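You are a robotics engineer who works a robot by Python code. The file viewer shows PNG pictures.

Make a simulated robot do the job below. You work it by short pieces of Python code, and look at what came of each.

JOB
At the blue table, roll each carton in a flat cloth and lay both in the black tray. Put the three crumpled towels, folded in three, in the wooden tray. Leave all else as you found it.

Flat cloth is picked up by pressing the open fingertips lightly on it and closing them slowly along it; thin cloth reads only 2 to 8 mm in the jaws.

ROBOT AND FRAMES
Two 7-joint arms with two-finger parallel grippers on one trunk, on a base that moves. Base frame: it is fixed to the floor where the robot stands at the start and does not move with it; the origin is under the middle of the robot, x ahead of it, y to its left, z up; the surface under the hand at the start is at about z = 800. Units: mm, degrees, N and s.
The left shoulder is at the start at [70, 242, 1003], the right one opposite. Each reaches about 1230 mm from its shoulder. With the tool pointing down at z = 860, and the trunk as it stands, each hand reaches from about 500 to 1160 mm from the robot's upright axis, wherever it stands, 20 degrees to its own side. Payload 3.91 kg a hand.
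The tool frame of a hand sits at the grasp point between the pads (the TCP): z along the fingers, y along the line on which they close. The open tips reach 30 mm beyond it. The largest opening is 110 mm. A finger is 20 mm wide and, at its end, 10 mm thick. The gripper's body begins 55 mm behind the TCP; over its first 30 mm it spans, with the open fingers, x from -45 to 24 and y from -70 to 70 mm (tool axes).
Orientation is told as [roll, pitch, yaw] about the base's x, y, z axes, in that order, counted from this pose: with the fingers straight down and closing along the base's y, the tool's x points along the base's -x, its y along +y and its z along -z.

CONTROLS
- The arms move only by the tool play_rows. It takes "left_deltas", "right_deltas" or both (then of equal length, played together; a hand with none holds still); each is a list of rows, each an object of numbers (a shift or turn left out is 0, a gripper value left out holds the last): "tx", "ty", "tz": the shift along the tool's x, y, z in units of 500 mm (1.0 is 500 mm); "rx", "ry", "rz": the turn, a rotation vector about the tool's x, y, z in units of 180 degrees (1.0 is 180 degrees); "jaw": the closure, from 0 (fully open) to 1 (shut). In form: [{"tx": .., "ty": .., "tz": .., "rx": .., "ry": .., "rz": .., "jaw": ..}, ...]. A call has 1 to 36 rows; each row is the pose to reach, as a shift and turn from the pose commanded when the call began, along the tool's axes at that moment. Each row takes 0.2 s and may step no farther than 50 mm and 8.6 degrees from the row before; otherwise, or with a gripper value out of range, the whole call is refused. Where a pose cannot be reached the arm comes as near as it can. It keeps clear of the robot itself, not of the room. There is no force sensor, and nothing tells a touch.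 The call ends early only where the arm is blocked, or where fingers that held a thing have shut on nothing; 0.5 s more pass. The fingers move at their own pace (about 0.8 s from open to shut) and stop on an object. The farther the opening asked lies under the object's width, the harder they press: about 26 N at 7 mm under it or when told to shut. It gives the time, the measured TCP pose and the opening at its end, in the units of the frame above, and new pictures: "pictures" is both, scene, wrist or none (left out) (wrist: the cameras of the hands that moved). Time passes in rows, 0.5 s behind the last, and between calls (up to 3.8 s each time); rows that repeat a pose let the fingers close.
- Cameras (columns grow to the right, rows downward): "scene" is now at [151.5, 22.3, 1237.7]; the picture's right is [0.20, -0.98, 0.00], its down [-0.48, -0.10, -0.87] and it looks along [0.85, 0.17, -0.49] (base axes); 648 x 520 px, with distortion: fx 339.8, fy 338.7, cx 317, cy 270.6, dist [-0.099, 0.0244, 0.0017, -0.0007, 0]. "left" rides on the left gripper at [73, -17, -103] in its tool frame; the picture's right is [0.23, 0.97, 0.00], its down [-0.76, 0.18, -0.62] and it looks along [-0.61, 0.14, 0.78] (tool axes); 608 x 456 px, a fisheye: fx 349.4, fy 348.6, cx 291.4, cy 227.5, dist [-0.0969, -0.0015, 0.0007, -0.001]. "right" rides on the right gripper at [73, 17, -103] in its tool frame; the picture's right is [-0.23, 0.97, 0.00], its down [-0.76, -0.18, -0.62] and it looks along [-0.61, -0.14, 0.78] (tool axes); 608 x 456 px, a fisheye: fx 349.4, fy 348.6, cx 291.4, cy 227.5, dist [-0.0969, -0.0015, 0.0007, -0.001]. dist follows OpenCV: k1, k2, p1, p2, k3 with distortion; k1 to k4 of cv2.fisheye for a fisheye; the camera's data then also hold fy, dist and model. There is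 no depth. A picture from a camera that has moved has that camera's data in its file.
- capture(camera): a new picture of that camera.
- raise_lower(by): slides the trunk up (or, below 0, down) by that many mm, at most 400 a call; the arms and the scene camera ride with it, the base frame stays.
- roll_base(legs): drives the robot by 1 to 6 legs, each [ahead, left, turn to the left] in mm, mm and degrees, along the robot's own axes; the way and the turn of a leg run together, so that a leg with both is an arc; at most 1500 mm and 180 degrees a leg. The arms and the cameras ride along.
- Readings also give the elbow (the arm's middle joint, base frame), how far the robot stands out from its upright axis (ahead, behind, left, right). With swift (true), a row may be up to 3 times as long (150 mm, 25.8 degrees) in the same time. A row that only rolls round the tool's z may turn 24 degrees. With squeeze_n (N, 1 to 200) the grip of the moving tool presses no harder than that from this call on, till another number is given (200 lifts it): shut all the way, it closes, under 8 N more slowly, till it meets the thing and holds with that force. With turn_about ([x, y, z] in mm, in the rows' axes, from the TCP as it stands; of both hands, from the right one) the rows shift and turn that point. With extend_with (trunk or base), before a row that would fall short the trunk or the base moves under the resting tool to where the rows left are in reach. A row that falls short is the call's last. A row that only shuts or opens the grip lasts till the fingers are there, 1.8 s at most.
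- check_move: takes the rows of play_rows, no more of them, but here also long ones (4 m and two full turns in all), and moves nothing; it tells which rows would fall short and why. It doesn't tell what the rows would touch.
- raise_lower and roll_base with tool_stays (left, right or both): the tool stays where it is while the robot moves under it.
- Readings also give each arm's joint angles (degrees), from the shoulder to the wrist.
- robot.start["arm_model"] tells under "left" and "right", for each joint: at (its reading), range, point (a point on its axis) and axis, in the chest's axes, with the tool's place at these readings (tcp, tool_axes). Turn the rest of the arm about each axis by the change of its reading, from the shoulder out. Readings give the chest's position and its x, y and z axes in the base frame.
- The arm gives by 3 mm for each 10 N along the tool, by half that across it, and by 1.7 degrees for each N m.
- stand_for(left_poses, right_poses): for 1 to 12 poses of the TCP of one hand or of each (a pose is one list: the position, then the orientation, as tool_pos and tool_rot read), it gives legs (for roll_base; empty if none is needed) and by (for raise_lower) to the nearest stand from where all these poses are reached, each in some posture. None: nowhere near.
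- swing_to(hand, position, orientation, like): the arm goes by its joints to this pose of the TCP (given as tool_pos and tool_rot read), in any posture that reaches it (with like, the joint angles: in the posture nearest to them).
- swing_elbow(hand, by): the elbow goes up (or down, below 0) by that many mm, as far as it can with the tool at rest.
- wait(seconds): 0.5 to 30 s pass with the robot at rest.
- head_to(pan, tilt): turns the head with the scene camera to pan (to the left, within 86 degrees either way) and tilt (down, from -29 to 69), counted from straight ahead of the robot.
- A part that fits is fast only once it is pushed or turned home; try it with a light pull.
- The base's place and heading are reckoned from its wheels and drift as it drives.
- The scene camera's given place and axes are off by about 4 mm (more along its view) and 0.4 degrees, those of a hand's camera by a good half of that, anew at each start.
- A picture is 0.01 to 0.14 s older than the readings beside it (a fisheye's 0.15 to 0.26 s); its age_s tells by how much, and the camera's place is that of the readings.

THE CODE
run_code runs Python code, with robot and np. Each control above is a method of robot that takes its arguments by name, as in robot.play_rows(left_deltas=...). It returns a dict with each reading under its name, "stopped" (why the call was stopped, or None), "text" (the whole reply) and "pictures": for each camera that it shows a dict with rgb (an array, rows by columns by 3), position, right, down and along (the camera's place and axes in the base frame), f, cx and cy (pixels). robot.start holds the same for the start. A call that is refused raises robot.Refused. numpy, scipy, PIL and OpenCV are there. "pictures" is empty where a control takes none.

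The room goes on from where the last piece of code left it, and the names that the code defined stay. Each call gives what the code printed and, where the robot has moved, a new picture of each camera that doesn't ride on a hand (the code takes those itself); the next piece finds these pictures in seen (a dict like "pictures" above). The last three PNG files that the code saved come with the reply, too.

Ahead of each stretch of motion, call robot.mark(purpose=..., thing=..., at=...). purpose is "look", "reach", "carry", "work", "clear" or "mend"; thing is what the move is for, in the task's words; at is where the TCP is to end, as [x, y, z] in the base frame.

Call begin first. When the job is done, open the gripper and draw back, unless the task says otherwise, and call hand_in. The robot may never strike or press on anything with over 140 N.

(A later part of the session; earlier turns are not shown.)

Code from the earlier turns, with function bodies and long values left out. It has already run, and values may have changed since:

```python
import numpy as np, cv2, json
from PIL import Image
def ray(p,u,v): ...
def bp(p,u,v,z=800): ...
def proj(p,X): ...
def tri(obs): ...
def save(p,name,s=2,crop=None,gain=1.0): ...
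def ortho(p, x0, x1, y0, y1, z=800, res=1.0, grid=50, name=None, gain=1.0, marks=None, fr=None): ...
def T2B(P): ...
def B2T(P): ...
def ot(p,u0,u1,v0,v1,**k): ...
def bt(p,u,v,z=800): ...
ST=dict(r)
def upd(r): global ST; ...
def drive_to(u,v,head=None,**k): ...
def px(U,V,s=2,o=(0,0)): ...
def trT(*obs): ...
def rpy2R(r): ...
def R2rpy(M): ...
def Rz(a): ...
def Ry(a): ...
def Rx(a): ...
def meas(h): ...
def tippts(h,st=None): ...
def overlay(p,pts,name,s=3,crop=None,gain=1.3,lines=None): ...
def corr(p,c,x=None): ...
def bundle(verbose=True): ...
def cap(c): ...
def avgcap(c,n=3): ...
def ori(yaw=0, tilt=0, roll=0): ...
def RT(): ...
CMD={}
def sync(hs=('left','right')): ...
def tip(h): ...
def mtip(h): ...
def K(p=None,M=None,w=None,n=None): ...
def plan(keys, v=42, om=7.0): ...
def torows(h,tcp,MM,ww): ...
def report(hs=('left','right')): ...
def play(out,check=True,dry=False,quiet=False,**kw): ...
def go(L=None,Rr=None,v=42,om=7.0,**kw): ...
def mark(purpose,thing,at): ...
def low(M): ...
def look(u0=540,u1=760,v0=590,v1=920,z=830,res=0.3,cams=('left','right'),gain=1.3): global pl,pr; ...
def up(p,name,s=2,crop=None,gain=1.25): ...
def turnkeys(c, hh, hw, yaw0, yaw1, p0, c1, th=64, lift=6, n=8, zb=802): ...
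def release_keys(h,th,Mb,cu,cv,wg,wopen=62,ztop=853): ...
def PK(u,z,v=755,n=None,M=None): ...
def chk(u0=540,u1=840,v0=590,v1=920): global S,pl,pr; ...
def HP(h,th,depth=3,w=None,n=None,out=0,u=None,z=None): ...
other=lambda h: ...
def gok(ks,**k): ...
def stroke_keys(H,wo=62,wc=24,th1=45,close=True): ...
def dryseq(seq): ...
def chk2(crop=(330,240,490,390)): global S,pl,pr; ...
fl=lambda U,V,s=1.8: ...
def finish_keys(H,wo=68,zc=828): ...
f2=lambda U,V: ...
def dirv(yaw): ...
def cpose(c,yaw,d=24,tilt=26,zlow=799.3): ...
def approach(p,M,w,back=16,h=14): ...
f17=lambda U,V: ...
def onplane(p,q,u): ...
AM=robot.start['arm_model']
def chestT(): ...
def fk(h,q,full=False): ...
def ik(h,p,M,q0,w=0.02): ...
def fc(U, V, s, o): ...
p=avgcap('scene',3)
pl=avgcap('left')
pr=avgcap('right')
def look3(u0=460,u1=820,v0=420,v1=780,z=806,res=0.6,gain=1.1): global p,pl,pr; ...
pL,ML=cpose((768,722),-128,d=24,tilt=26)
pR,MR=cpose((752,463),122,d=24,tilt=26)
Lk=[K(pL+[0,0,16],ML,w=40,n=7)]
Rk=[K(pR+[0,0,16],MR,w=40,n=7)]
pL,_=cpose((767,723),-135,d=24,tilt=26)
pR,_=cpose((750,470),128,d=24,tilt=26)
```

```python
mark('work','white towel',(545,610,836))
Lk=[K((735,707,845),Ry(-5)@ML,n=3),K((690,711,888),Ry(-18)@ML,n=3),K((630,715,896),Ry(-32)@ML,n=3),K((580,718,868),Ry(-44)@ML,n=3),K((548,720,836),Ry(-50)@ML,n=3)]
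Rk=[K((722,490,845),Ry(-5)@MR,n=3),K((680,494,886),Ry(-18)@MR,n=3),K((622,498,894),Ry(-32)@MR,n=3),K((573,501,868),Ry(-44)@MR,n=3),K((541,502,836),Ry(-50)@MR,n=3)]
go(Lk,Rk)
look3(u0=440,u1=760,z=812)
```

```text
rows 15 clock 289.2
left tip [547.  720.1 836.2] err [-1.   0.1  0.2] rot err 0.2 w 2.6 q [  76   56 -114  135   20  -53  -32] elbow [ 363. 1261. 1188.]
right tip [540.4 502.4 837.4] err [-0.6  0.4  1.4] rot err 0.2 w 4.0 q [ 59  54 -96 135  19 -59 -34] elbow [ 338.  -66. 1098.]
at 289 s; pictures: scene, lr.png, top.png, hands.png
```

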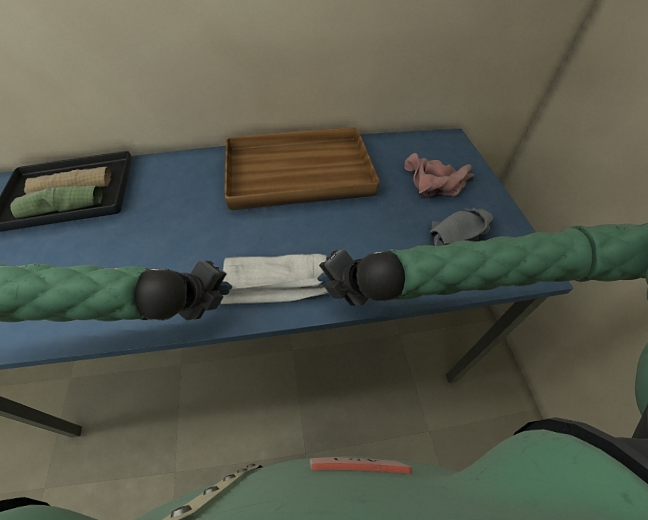

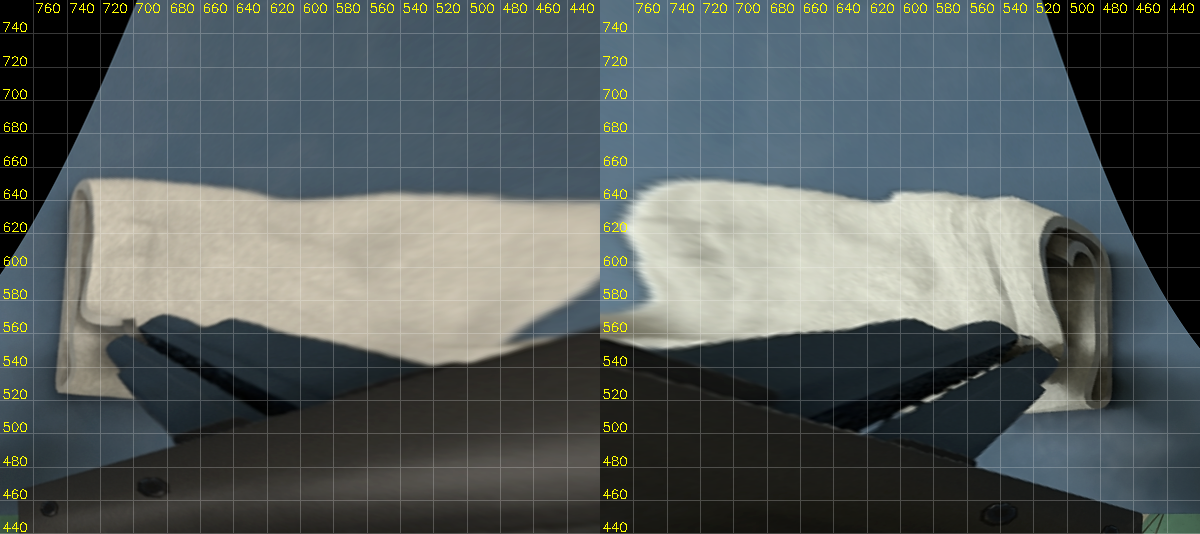

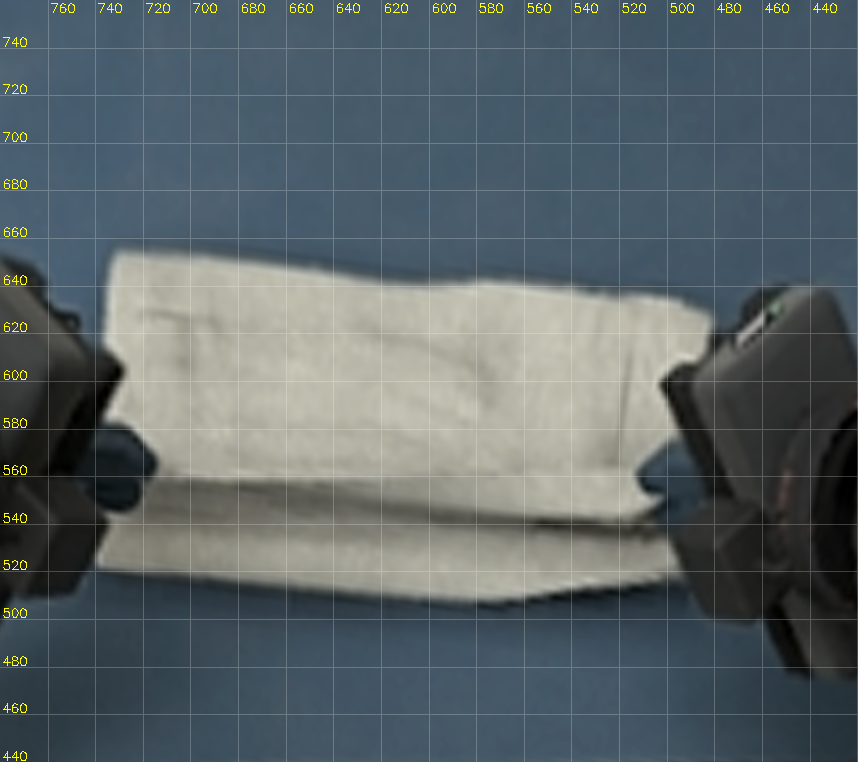

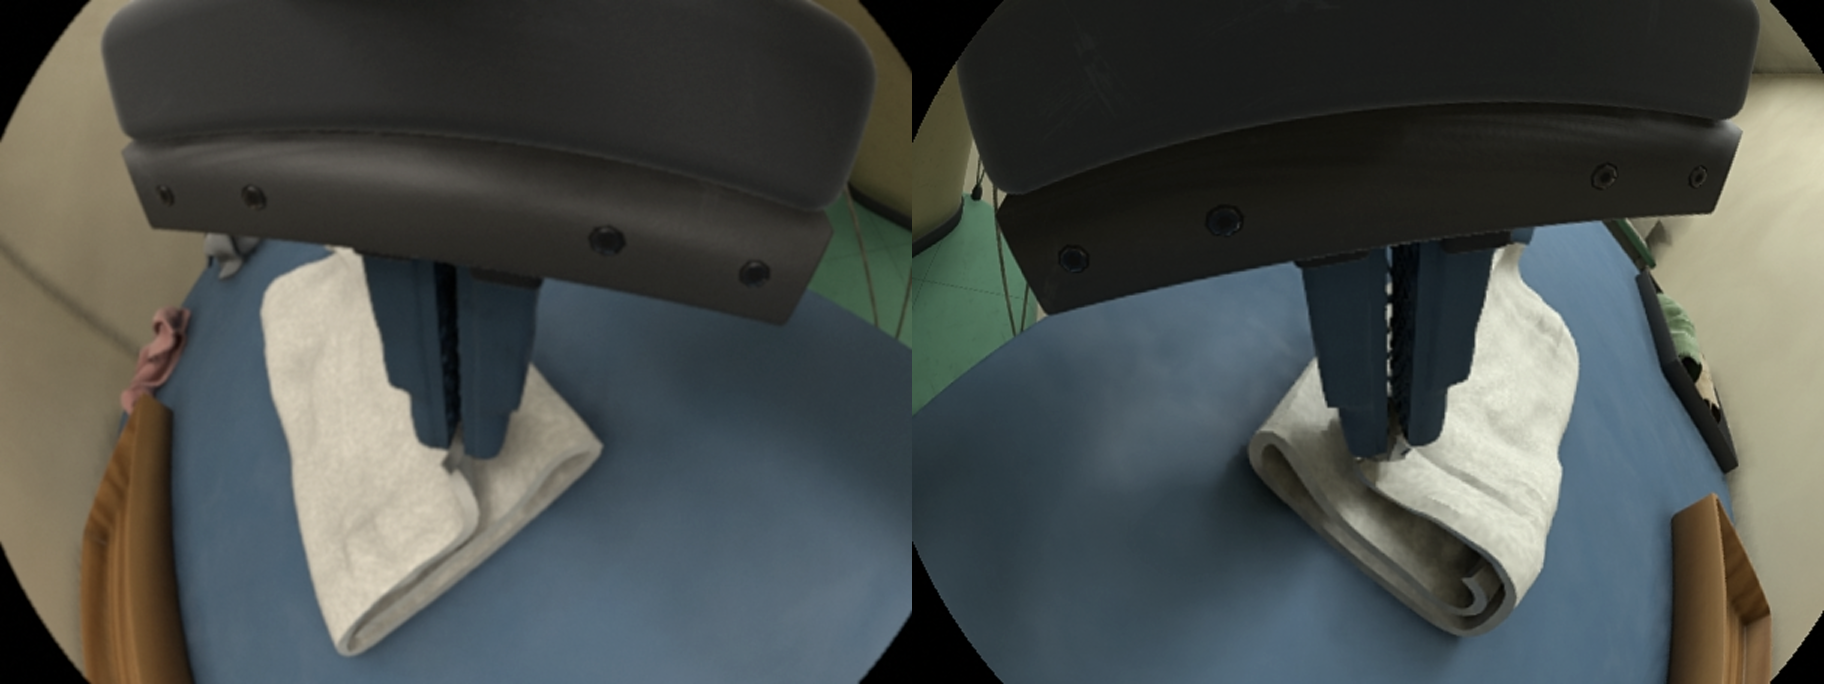

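```python
print({k:v for k,v in ST.items() if 'out' in k or 'robot' in k})
mark('work','white towel',(550,610,829))
go([K((548,721,829),n=3)],[K((555,501,830),n=3)],quiet=True)
mark('clear','white towel',(520,610,850))
Lk=[K((545,722,828),w=8,n=2),K((531,726,828),w=28,n=3),K((512,730,850),w=36,n=3)]
Rk=[K((552,500,829),w=9,n=2),K((538,495,829),w=28,n=3),K((517,491,850),w=36,n=3)]
go(Lk,Rk,quiet=True)
mark('reach','white towel',(582,610,840))
Lk=[K((550,732,868),ori(-65,12),w=42),K((587,728,840),ori(-3,0,0),w=46)]
Rk=[K((545,490,868),ori(60,12),w=42),K((574,493,840),ori(-3,0,0),w=46)]
go(Lk,Rk,om=8,dry=True)
go(Lk,Rk,om=8)
look3(u0=440,u1=760,z=810)
```

```text
{'robot x, y, heading': [147.8, 571.8, -17.1], 'stands out': [590.0, 270.0, 760.0, 740.0], "right joints allow a turn about the tool's z of": [290.0, -180.0], "left joints allow a turn about the tool's z of": [170.0, -300.0]}
CHECK: 19 every row is in reach
rows 19 clock 296.9
left tip [586.1 728.4 840.5] err [-0.9  0.4  0.5] rot err 0.4 w 45.2 q [ 72  46 -95 120  70 -81  73] elbow [ 425. 1198. 1155.]
right tip [572.9 493.  840.5] err [-1.1 -0.   0.5] rot err 0.3 w 45.1 q [ 53  41 -73 120  62 -96  77] elbow [ 393.   23. 1028.]
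at 297 s; pictures: scene, lr.png, top.png, hands.png
```

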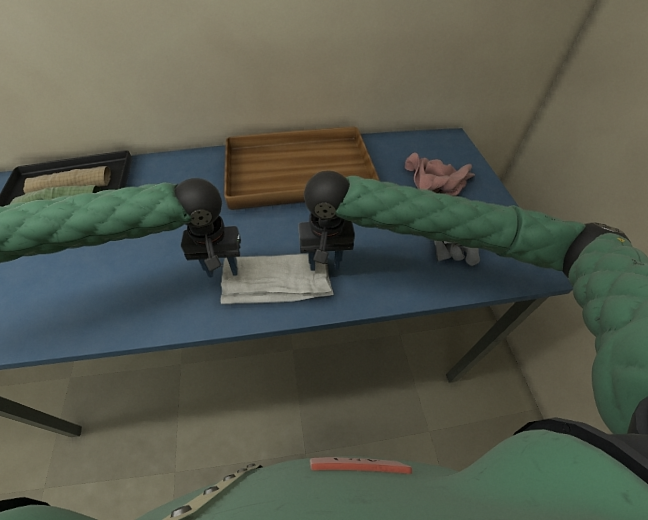

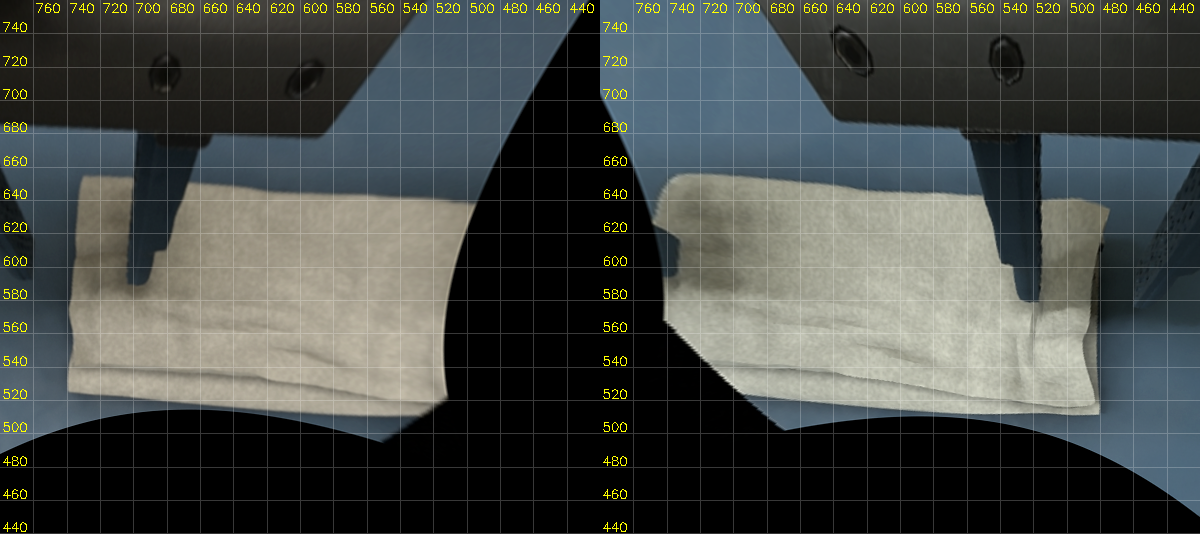

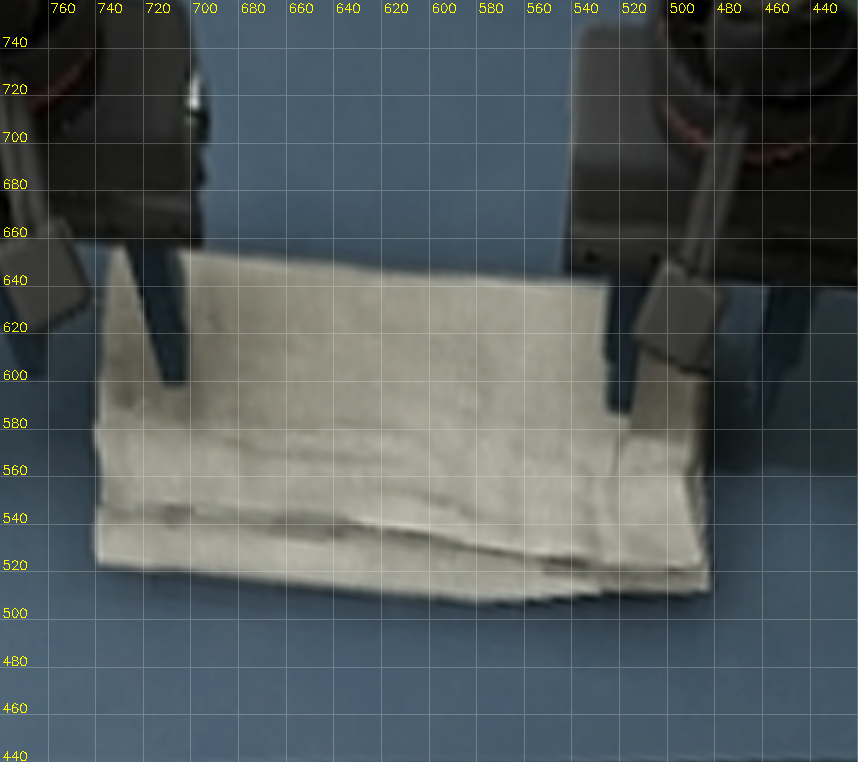

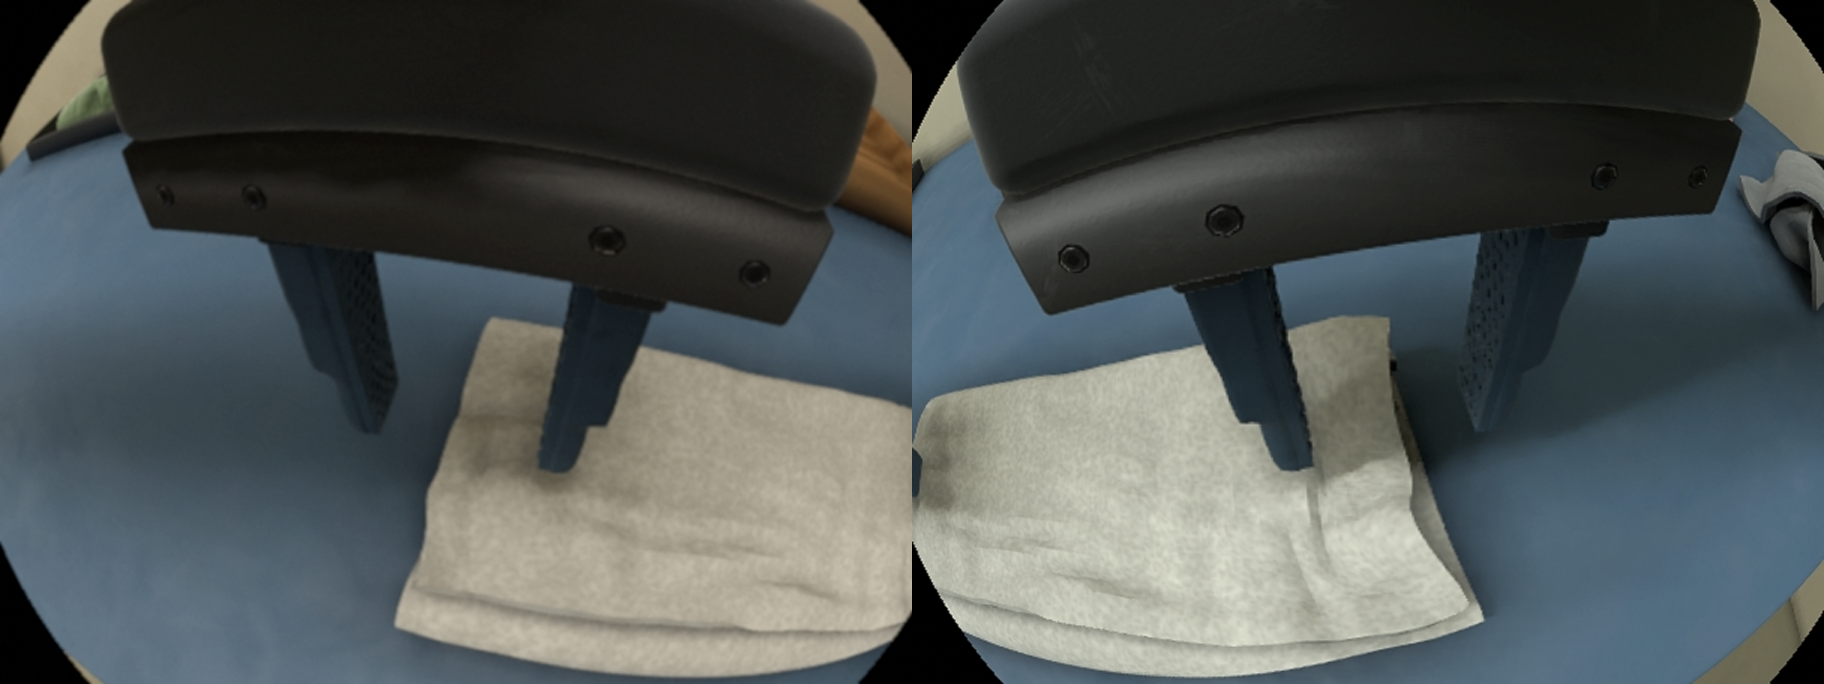

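```python
def endpose(pin,yaw,sg,w,zin=805.5,zout=799.8):
    # pin: (u,v) of the inner finger's face; sg=+1: outer finger on the hand's left
    r=np.degrees(np.arcsin((zin-zout)/(w+10))); M=ori(yaw,0,-sg*r)
    p=np.array([pin[0],pin[1],zin])+sg*(w/2)*np.cos(np.radians(r))*dirv(yaw+90); p[2]-=w/2*np.sin(np.radians(r))
    return p,M
def endgrip(pinL,pinR,yaw,w0=46,**k):
    sync(); ks={}
    for h,pin,sg in (('left',pinL,1),('right',pinR,-1)):
        p0,M0=endpose(pin,yaw,sg,w0,**k); ks[h]=[K(p0+[0,0,8],M0,w=w0,n=3),K(p0,M0,n=3),K(n=1)]
    gok(ks)
    for h,pin,sg in (('left',pinL,1),('right',pinR,-1)):
        ks[h]=[]
        for w in np.linspace(w0,14,7)[1:]:
            p0,M0=endpose(pin,yaw,sg,w,**k); ks[h].append(K(p0,M0,w=w,n=1))
        ks[h]+=[K(w=0,n=2),K(n=1)]
    gok(ks,squeeze_n=200)
endgrip((591,701),(577,518),-4)
look3(u0=440,u1=760,z=812)
```

```text
rows 7 clock 298.6
left tip [593.1 723.8 806.1] err [ 0.6 -0.1  2.9] rot err 0.3 w 45.1 q [ 69  47 -95 117  70 -74  68] elbow [ 412. 1204. 1137.]
right tip [575.9 495.  806.4] err [ 0.5 -0.1  3.2] rot err 0.4 w 45.2 q [ 49  42 -72 119  60 -88  74] elbow [ 369.   11. 1012.]
rows 9 clock 300.6
left tip [592.8 708.3 807.4] err [1.3 0.5 3.5] rot err 0.6 w 12.0 q [ 67  48 -92 117  72 -67  66] elbow [ 398. 1213. 1126.]
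right tip [577.4 510.3 807.5] err [ 0.8 -0.9  3.6] rot err 0.2 w 9.6 q [ 47  43 -70 119  62 -81  73] elbow [ 356.    3. 1007.]
at 301 s; pictures: scene, lr.png, top.png, hands.png
```

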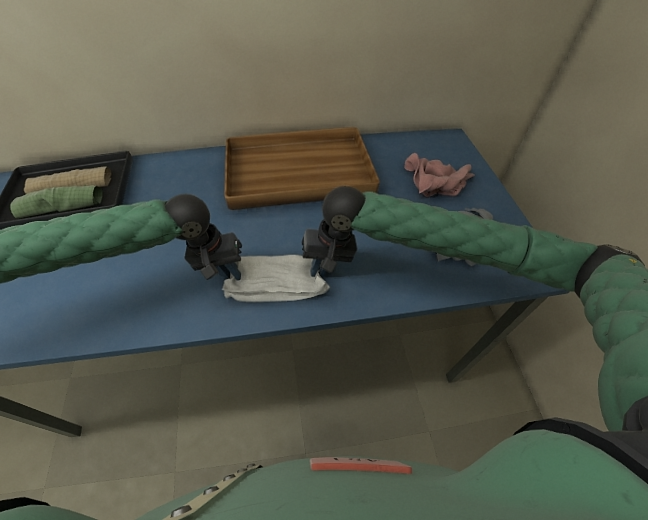

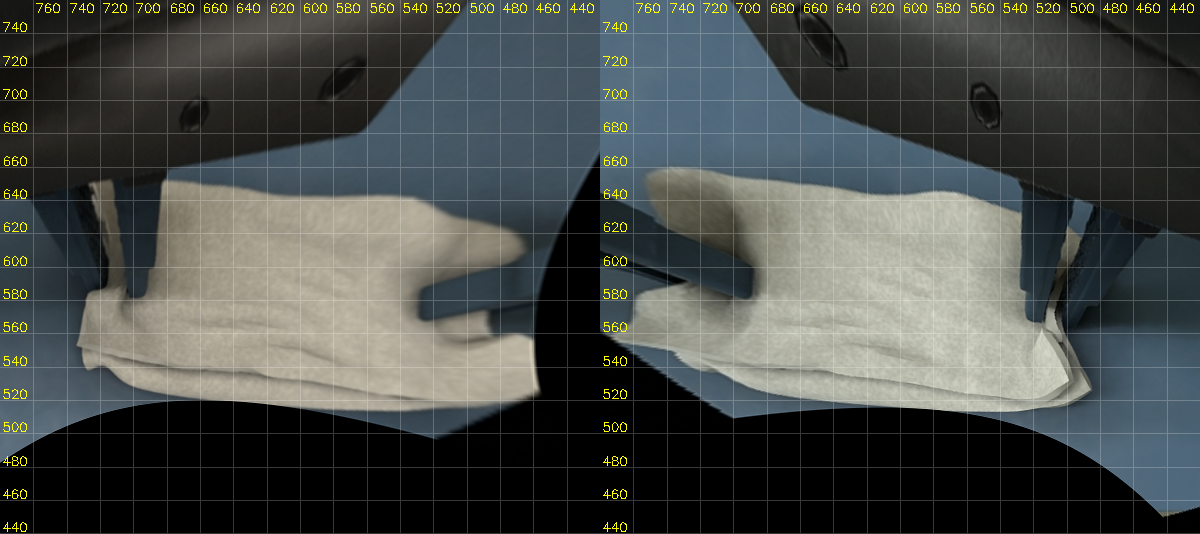

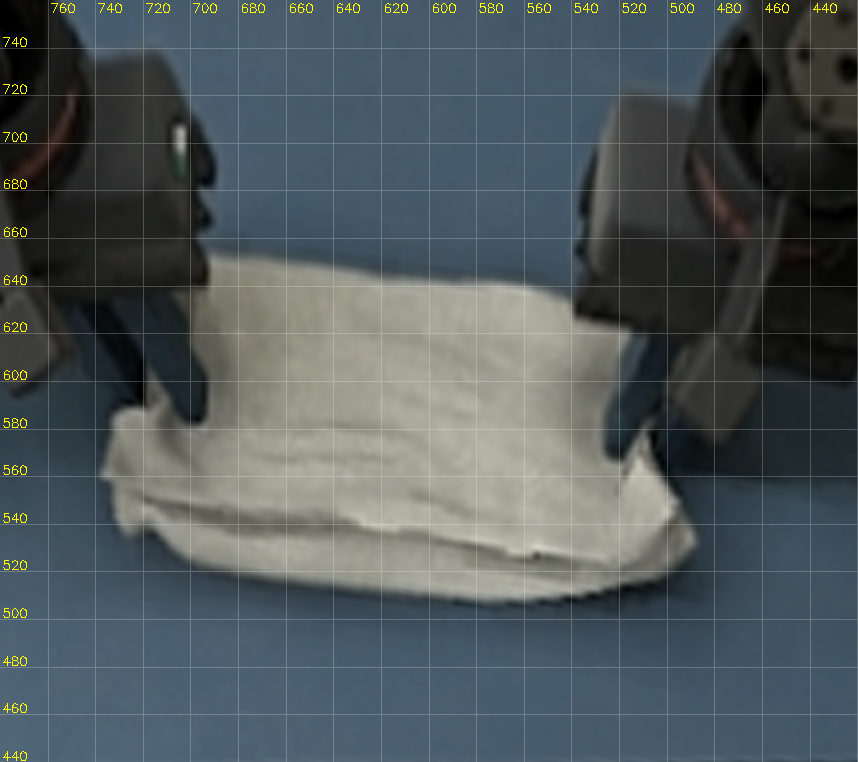

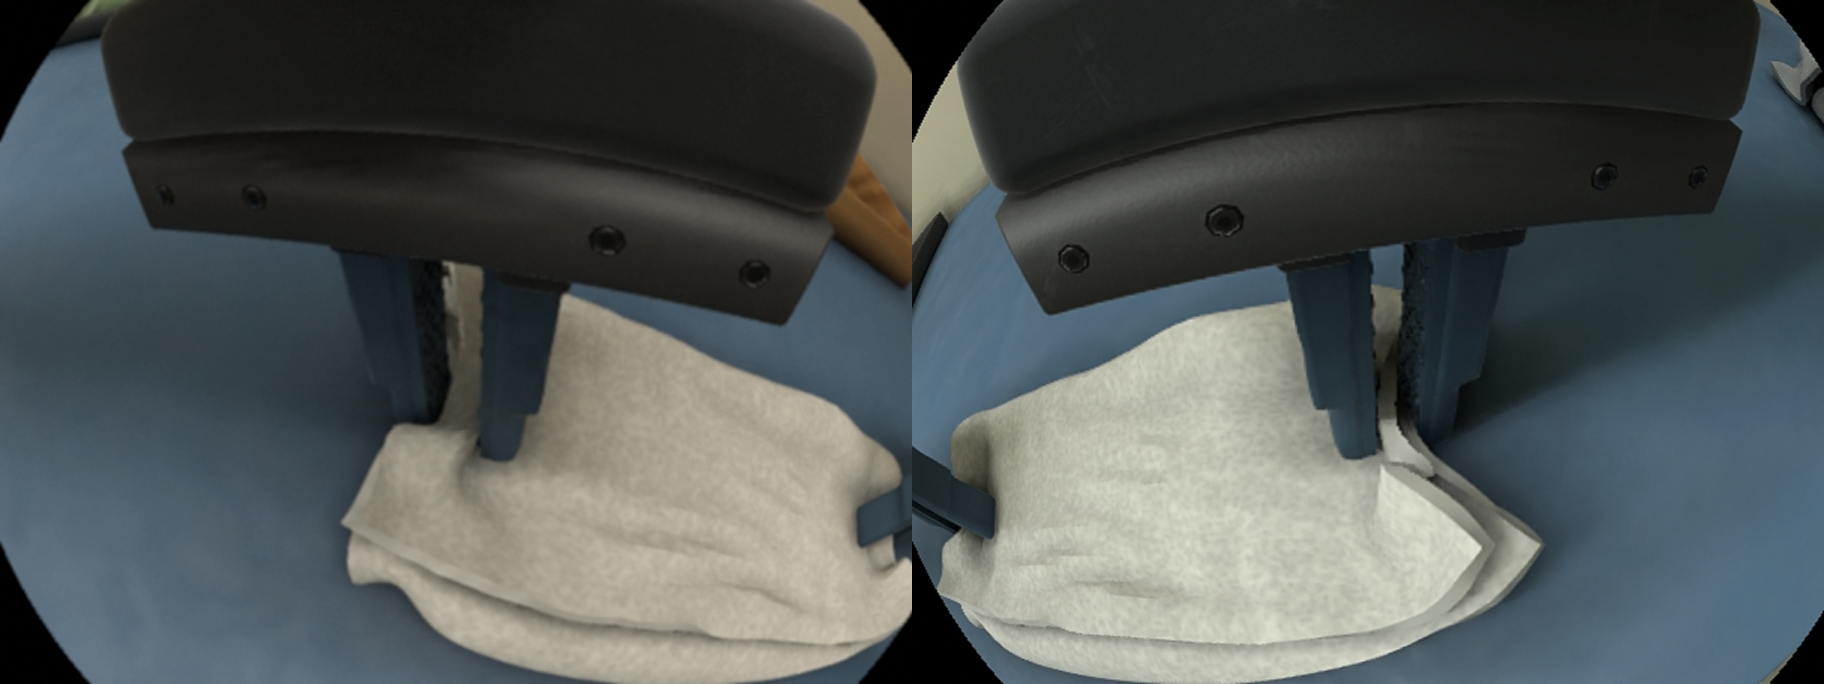

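```python
def pair(c,yaw,half,rl,rr,n=None,w=None):
    c=np.array(c,float); d=dirv(yaw+90)*half
    return K(c+d,ori(yaw,0,rl),w,n),K(c-d,ori(yaw,0,rr),w,n)
print(np.linalg.norm(mtip('left')-mtip('right')))
for rl in (10,20,28):
    a,b=pair((986,652,830),-90,98,rl,14)
    print(rl,ik('left',a['p'],a['M'],ST['left_joint angles']),ik('right',b['p'],b['M'],ST['right_joint angles']))
ks=[pair((590,609,850),-6,98,-12,14,n=3),pair((720,622,910),-35,98,0,14),pair((900,642,915),-75,98,16,14),pair((984,652,885),-90,98,24,14)]
go([k[0] for k in ks],[k[1] for k in ks],v=36,om=6,dry=True)
a,b=pair((986,652,818),-90,98,24,14)
go([k[0] for k in ks]+[a],[k[1] for k in ks]+[b],v=36,om=6,dry=True)
save(p,'s.png',6,crop=(210,115,400,220),gain=1.4)
```

```text
198.58298413737774
10 (array([ 76.41253471,  -5.64867293, -85.80219935,   8.90633084,
        79.7786397 , -67.33580405, -74.27033547]), np.float64(2.2873345104060068)) (array([ 56.51457924,  10.41033952, -61.7401433 ,  72.73689849,
        41.16514389, -88.95861469, 140.6208546 ]), np.float64(0.012121539275342383))
20 (array([ 76.89232466,   6.80183394, -93.86998699,  35.61031941,
        75.55983512, -59.23299716, -56.00787766]), np.float64(0.054210269498834965)) (array([ 56.51457924,  10.41033952, -61.7401433 ,  72.73689849,
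        41.16514389, -88.95861469, 140.6208546 ]), np.float64(0.012121539275342383))
28 (array([ 78.31716634,  10.75560151, -99.93119456,  44.9724161 ,
        70.35498022, -51.61583717, -45.28100651]), np.float64(0.040144980461559995)) (array([ 56.51457924,  10.41033952, -61.7401433 ,  72.73689849,
        41.16514389, -88.95861469, 140.6208546 ]), np.float64(0.012121539275342383))
CHECK: 20 every row is in reach
CHECK: 22 every row is in reach
at 301 s; pictures: scene, s.png
```

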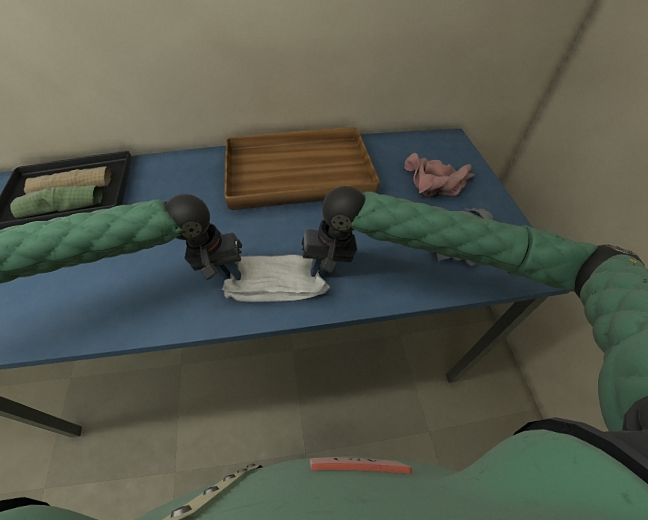

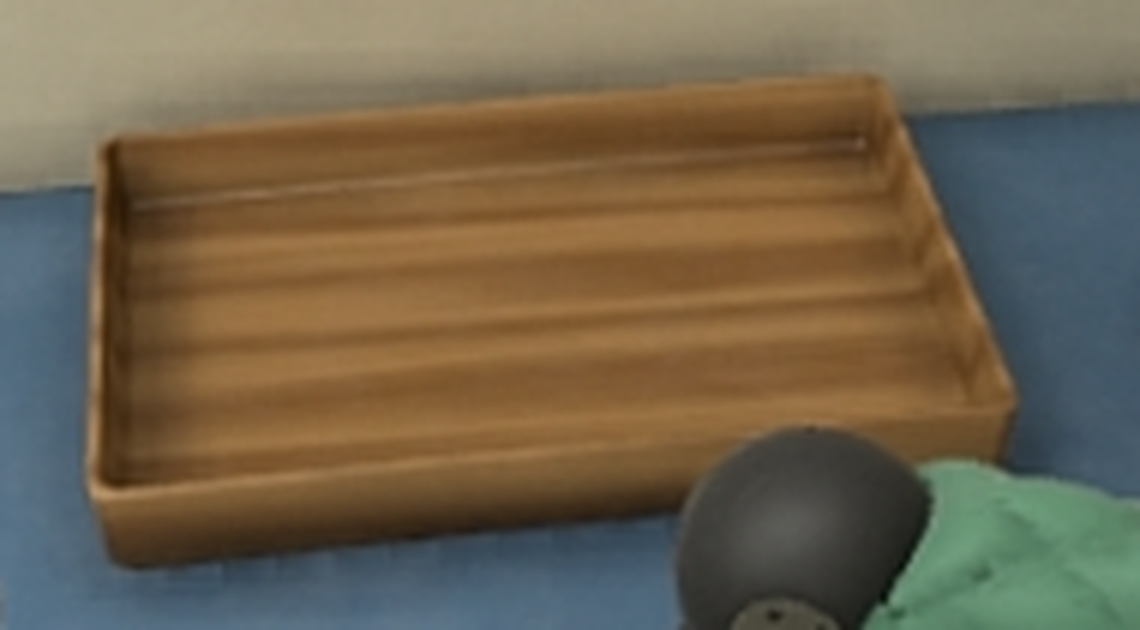

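```python
def segd(a,b,c,d):
    t=np.linspace(0,1,30)[:,None]; A=a+(b-a)*t; C=c+(d-c)*t
    return np.min(np.linalg.norm(A[:,None]-C[None],axis=2))
def gap(ka,kb,qL=None,qR=None):
    ql,_=ik('left',ka['p'],ka['M'],qL if qL is not None else ST['left_joint angles']); qr,_=ik('right',kb['p'],kb['M'],qR if qR is not None else ST['right_joint angles'])
    A,MA=fk('left',ql,True); B,MB=fk('right',qr,True)
    def segs(P,M):
        tcp=P[-1]; wr=tcp-190*M[:,2]
        return {'fore':(P[3],wr),'hand':(wr,tcp-55*M[:,2]),'body':(tcp-75*M[:,2]-40*M[:,1],tcp-75*M[:,2]+40*M[:,1]),'cam':(tcp+M@[73,0,-103],tcp+M@[40,0,-150])}
    SA,SB=segs(A,MA),segs(B,MB)
    out=sorted([(round(segd(*SA[i],*SB[j])),i,j) for i in SA for j in SB])[:4]
    return out,A[3].round(),B[3].round()
for tl,tr,rr in ((0,0,14),(10,-12,14),(10,-12,24),(0,-15,24)):
    print(tl,tr,rr,gap(K(np.array([1084,652,820.]),ori(-90,tl,22)),K(np.array([888,652,820.]),ori(-90,tr,rr))))
```

```text
0 0 14 ([(77, 'fore', 'cam'), (80, 'fore', 'fore'), (80, 'fore', 'hand'), (110, 'body', 'body')], array([ 568.,  866., 1153.]), array([498., 283., 995.]))
10 -12 14 ([(103, 'fore', 'cam'), (116, 'body', 'body'), (137, 'hand', 'body'), (142, 'fore', 'body')], array([ 561.,  895., 1139.]), array([481., 257., 975.]))
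10 -12 24 ([(118, 'fore', 'cam'), (134, 'body', 'body'), (150, 'fore', 'body'), (154, 'hand', 'body')], array([ 561.,  895., 1139.]), array([457., 252., 944.]))
0 -15 24 ([(112, 'fore', 'cam'), (132, 'body', 'body'), (141, 'fore', 'body'), (145, 'fore', 'hand')], array([ 568.,  866., 1153.]), array([451., 248., 938.]))
at 301 s; pictures: none, as the robot has not moved
```

```python
def pair(c,yaw,half,l,r,n=None,w=None):
    c=np.array(c,float); d=dirv(yaw+90)*half
    return K(c+d,ori(yaw,*l),w,n),K(c-d,ori(yaw,*r),w,n)
def gop(ks,**k): return go([q[0] for q in ks],[q[1] for q in ks],**k)
mark('carry','white towel',(986,652,815))
ks=[pair((590,609,850),-6,99,(0,-12),(0,13),n=4),pair((720,620,915),-35,99,(3,0),(-4,12)),pair((900,640,920),-75,98.5,(8,15),(-10,10)),pair((984,648,880),-90,98,(10,22),(-12,8),n=5)]
gop(ks,v=36,om=6)
look3(u0=800,u1=1180,v0=450,v1=810,z=810)
```

```text
rows 22 clock 305.6
left tip [1082.5  647.5  881.2] err [ 0.5 -0.5  1.2] rot err 0.3 w 12.7 q [ 79  15 -91  50  78 -56 -50] elbow [ 565.  938. 1182.]
right tip [886.2 648.7 880.2] err [0.2 0.7 0.2] rot err 0.3 w 6.4 q [ 58  14 -58  78  55 -88 141] elbow [ 503.  245. 1016.]
at 307 s; pictures: scene, lr.png, top.png, hands.png
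```

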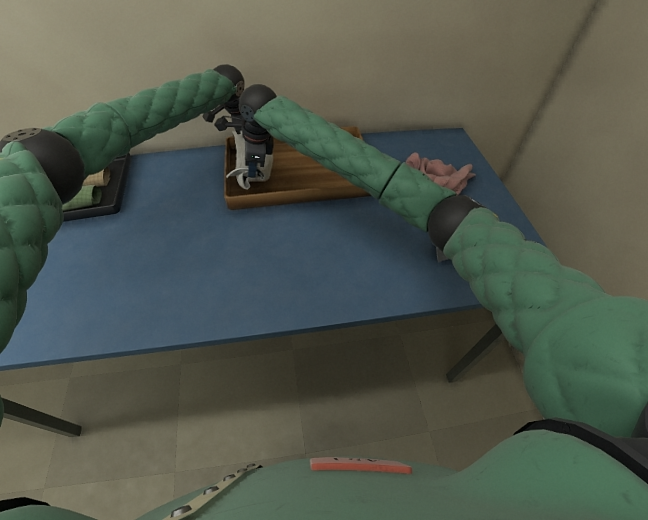

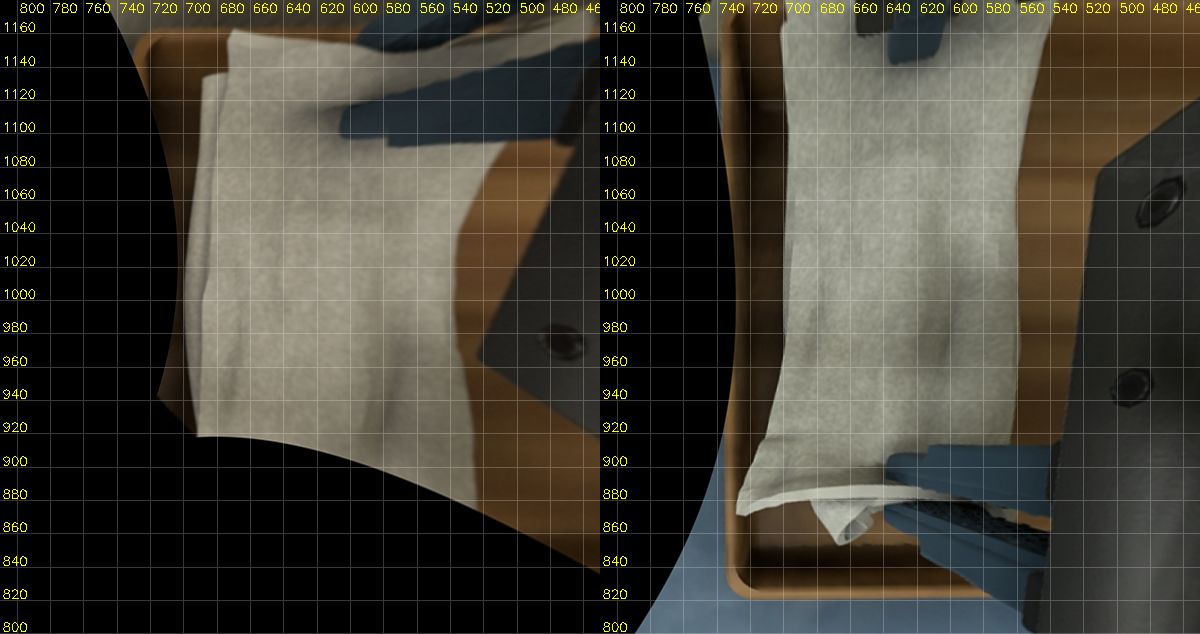

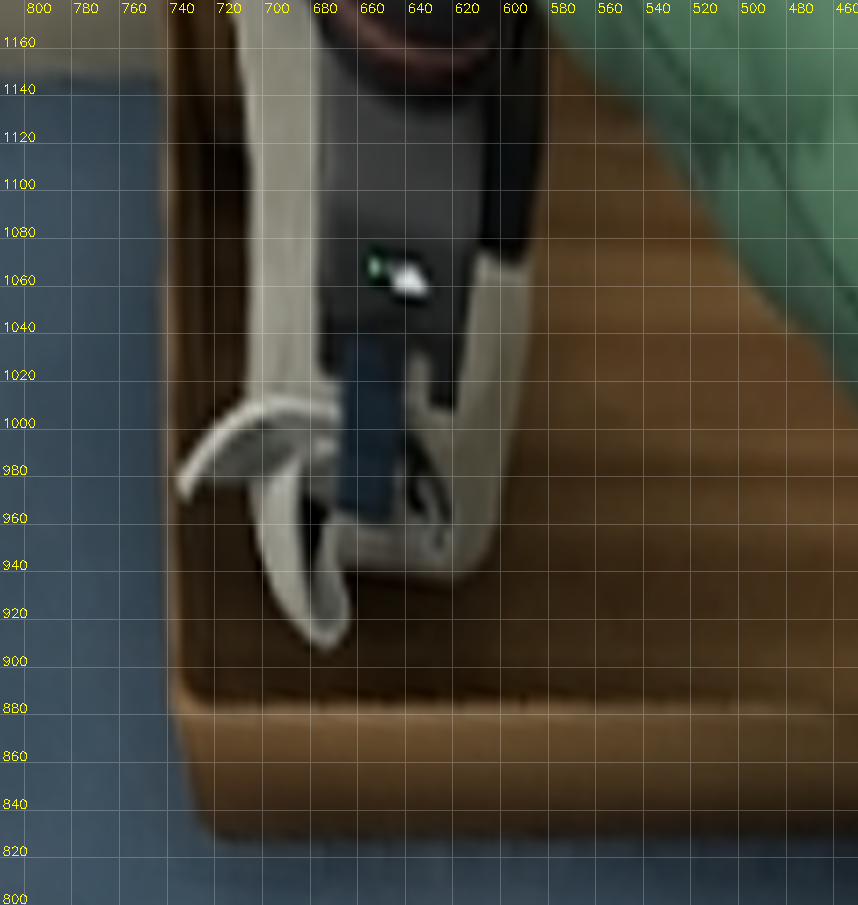

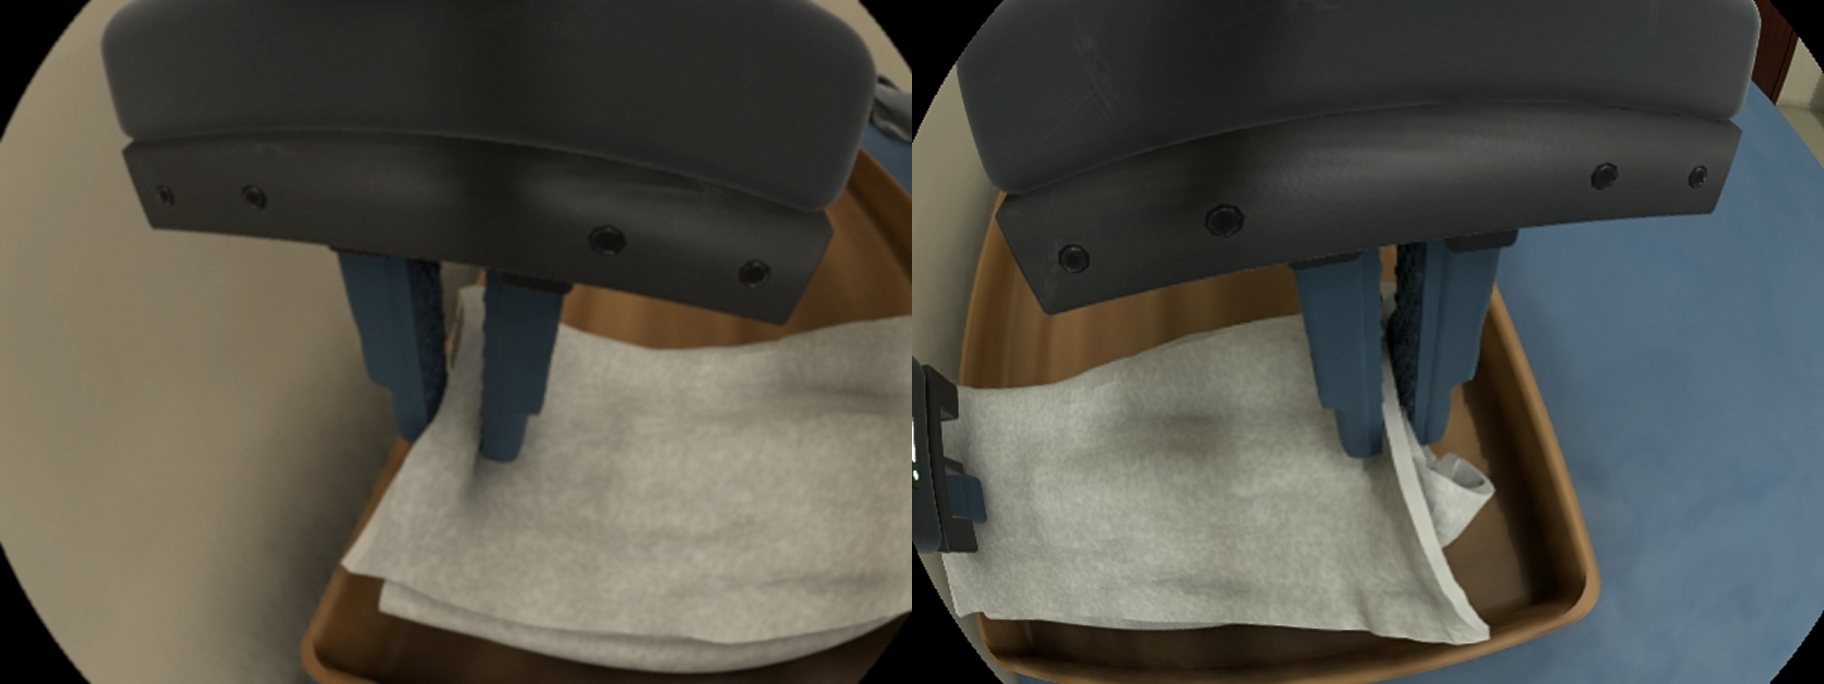

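```python
def prof(q,u0,u1,v0,v1,z):
    im=ot(q,u0,u1,v0,v1,z=z,res=1,grid=0).astype(float).mean(2).mean(1)
    from scipy.ndimage import gaussian_filter1d as g
    im=np.log(im+1); return g(im,2)-g(im,20)
for z in range(796,822,3):
    a=prof(p,900,1040,525,545,z); b=prof(pr,900,1040,535,550,z); c=prof(pl,990,1090,480,510,z); d=prof(p,990,1090,560,580,z)
    print(z,np.corrcoef(a[10:-10],b[10:-10])[0,1].round(2),np.corrcoef(c[8:-8],d[8:-8])[0,1].round(2))
ims=[ot(q,800,1180,400,780,z=808,res=0.7,grid=20,gain=2.0) for q in (p,pl,pr)]
Image.fromarray(np.hstack(ims)).save('a.png')
save(p,'s.png',10,crop=(215,130,295,215),gain=1.4)
up(pr,'r.png',4,crop=(260,230,500,456),gain=1.5)
```

```text
796 0.04 0.33
799 0.2 0.22
802 0.5 -0.02
805 0.77 0.17
808 0.93 0.67
811 0.92 0.79
814 0.73 0.58
817 0.44 0.33
820 0.14 0.01
at 307 s; pictures: a.png, s.png, r.png
```

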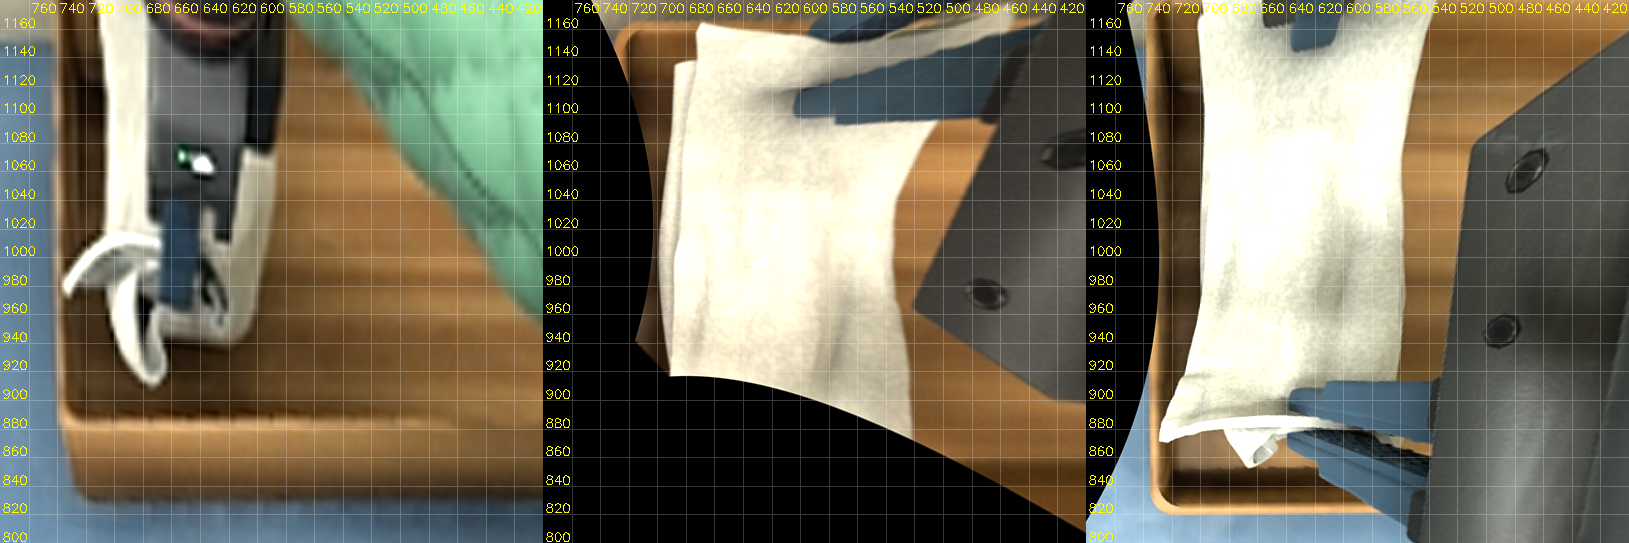

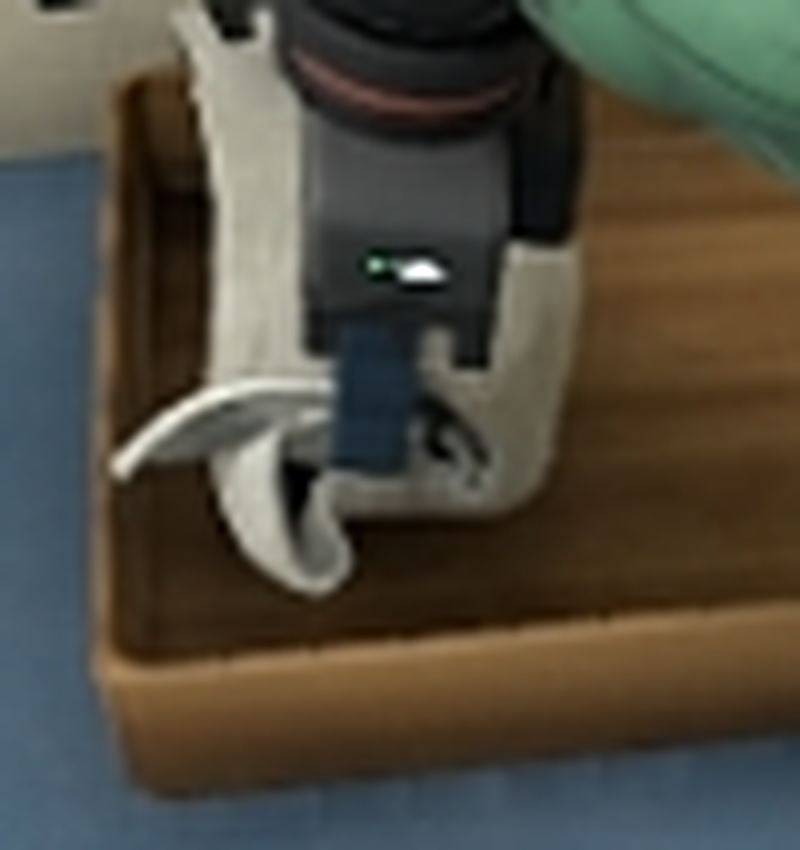

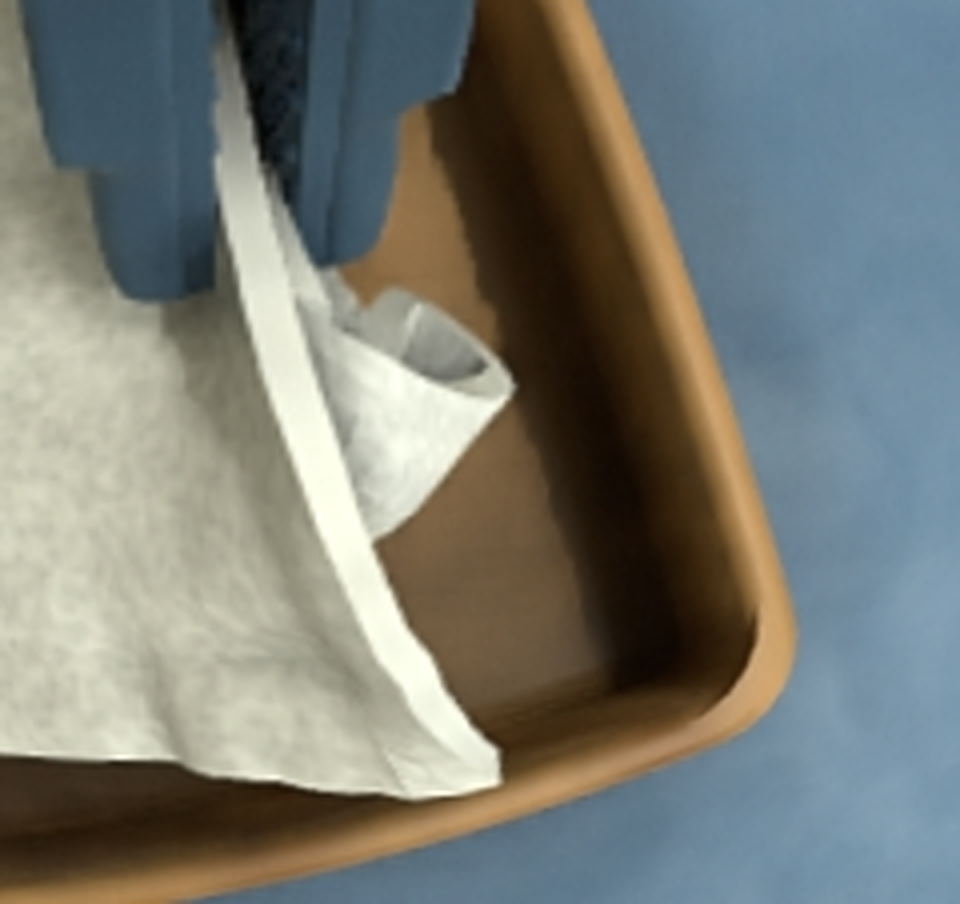

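```python
print(trT((p,px(310,592,10,(215,130))),(pr,fc(510,387,4,(260,230)))))
def pair2(pl_,pr_,l,r,n=None,w=None):
    d=np.array(pl_,float)-pr_; yaw=np.degrees(np.arctan2(d[1],d[0]))-90
    return K(np.array(pl_,float),ori(yaw,*l),w,n),K(np.array(pr_,float),ori(yaw,*r),w,n)
ks=[pair2((1083,660,866),(888,682,868),(8,22),(-14,8),n=3),
    pair2((1083,662,848),(888,680,849),(8,22),(-14,8),n=3),
    pair2((1083,656,834),(887,654,835),(8,22),(-14,8),n=4)]
gop(ks)
look3(u0=800,u1=1180,v0=450,v1=810,z=820)
save(p,'top.png',10,crop=(215,130,295,215),gain=1.4)
```

```text
(array([859.9, 670.6, 851.3]), [0.8, 0.8])
rows 10 clock 313.7
left tip [1082.9  654.4  835.6] err [-0.1 -1.6  1.6] rot err 0.1 w 12.7 q [ 77  13 -91  46  76 -55 -51] elbow [ 563.  924. 1158.]
right tip [887.6 654.3 835.2] err [0.6 0.3 0.2] rot err 0.1 w 6.4 q [ 56  14 -58  75  54 -83 139] elbow [492. 250. 996.]
at 314 s; pictures: scene, lr.png, hands.png, top.png
```

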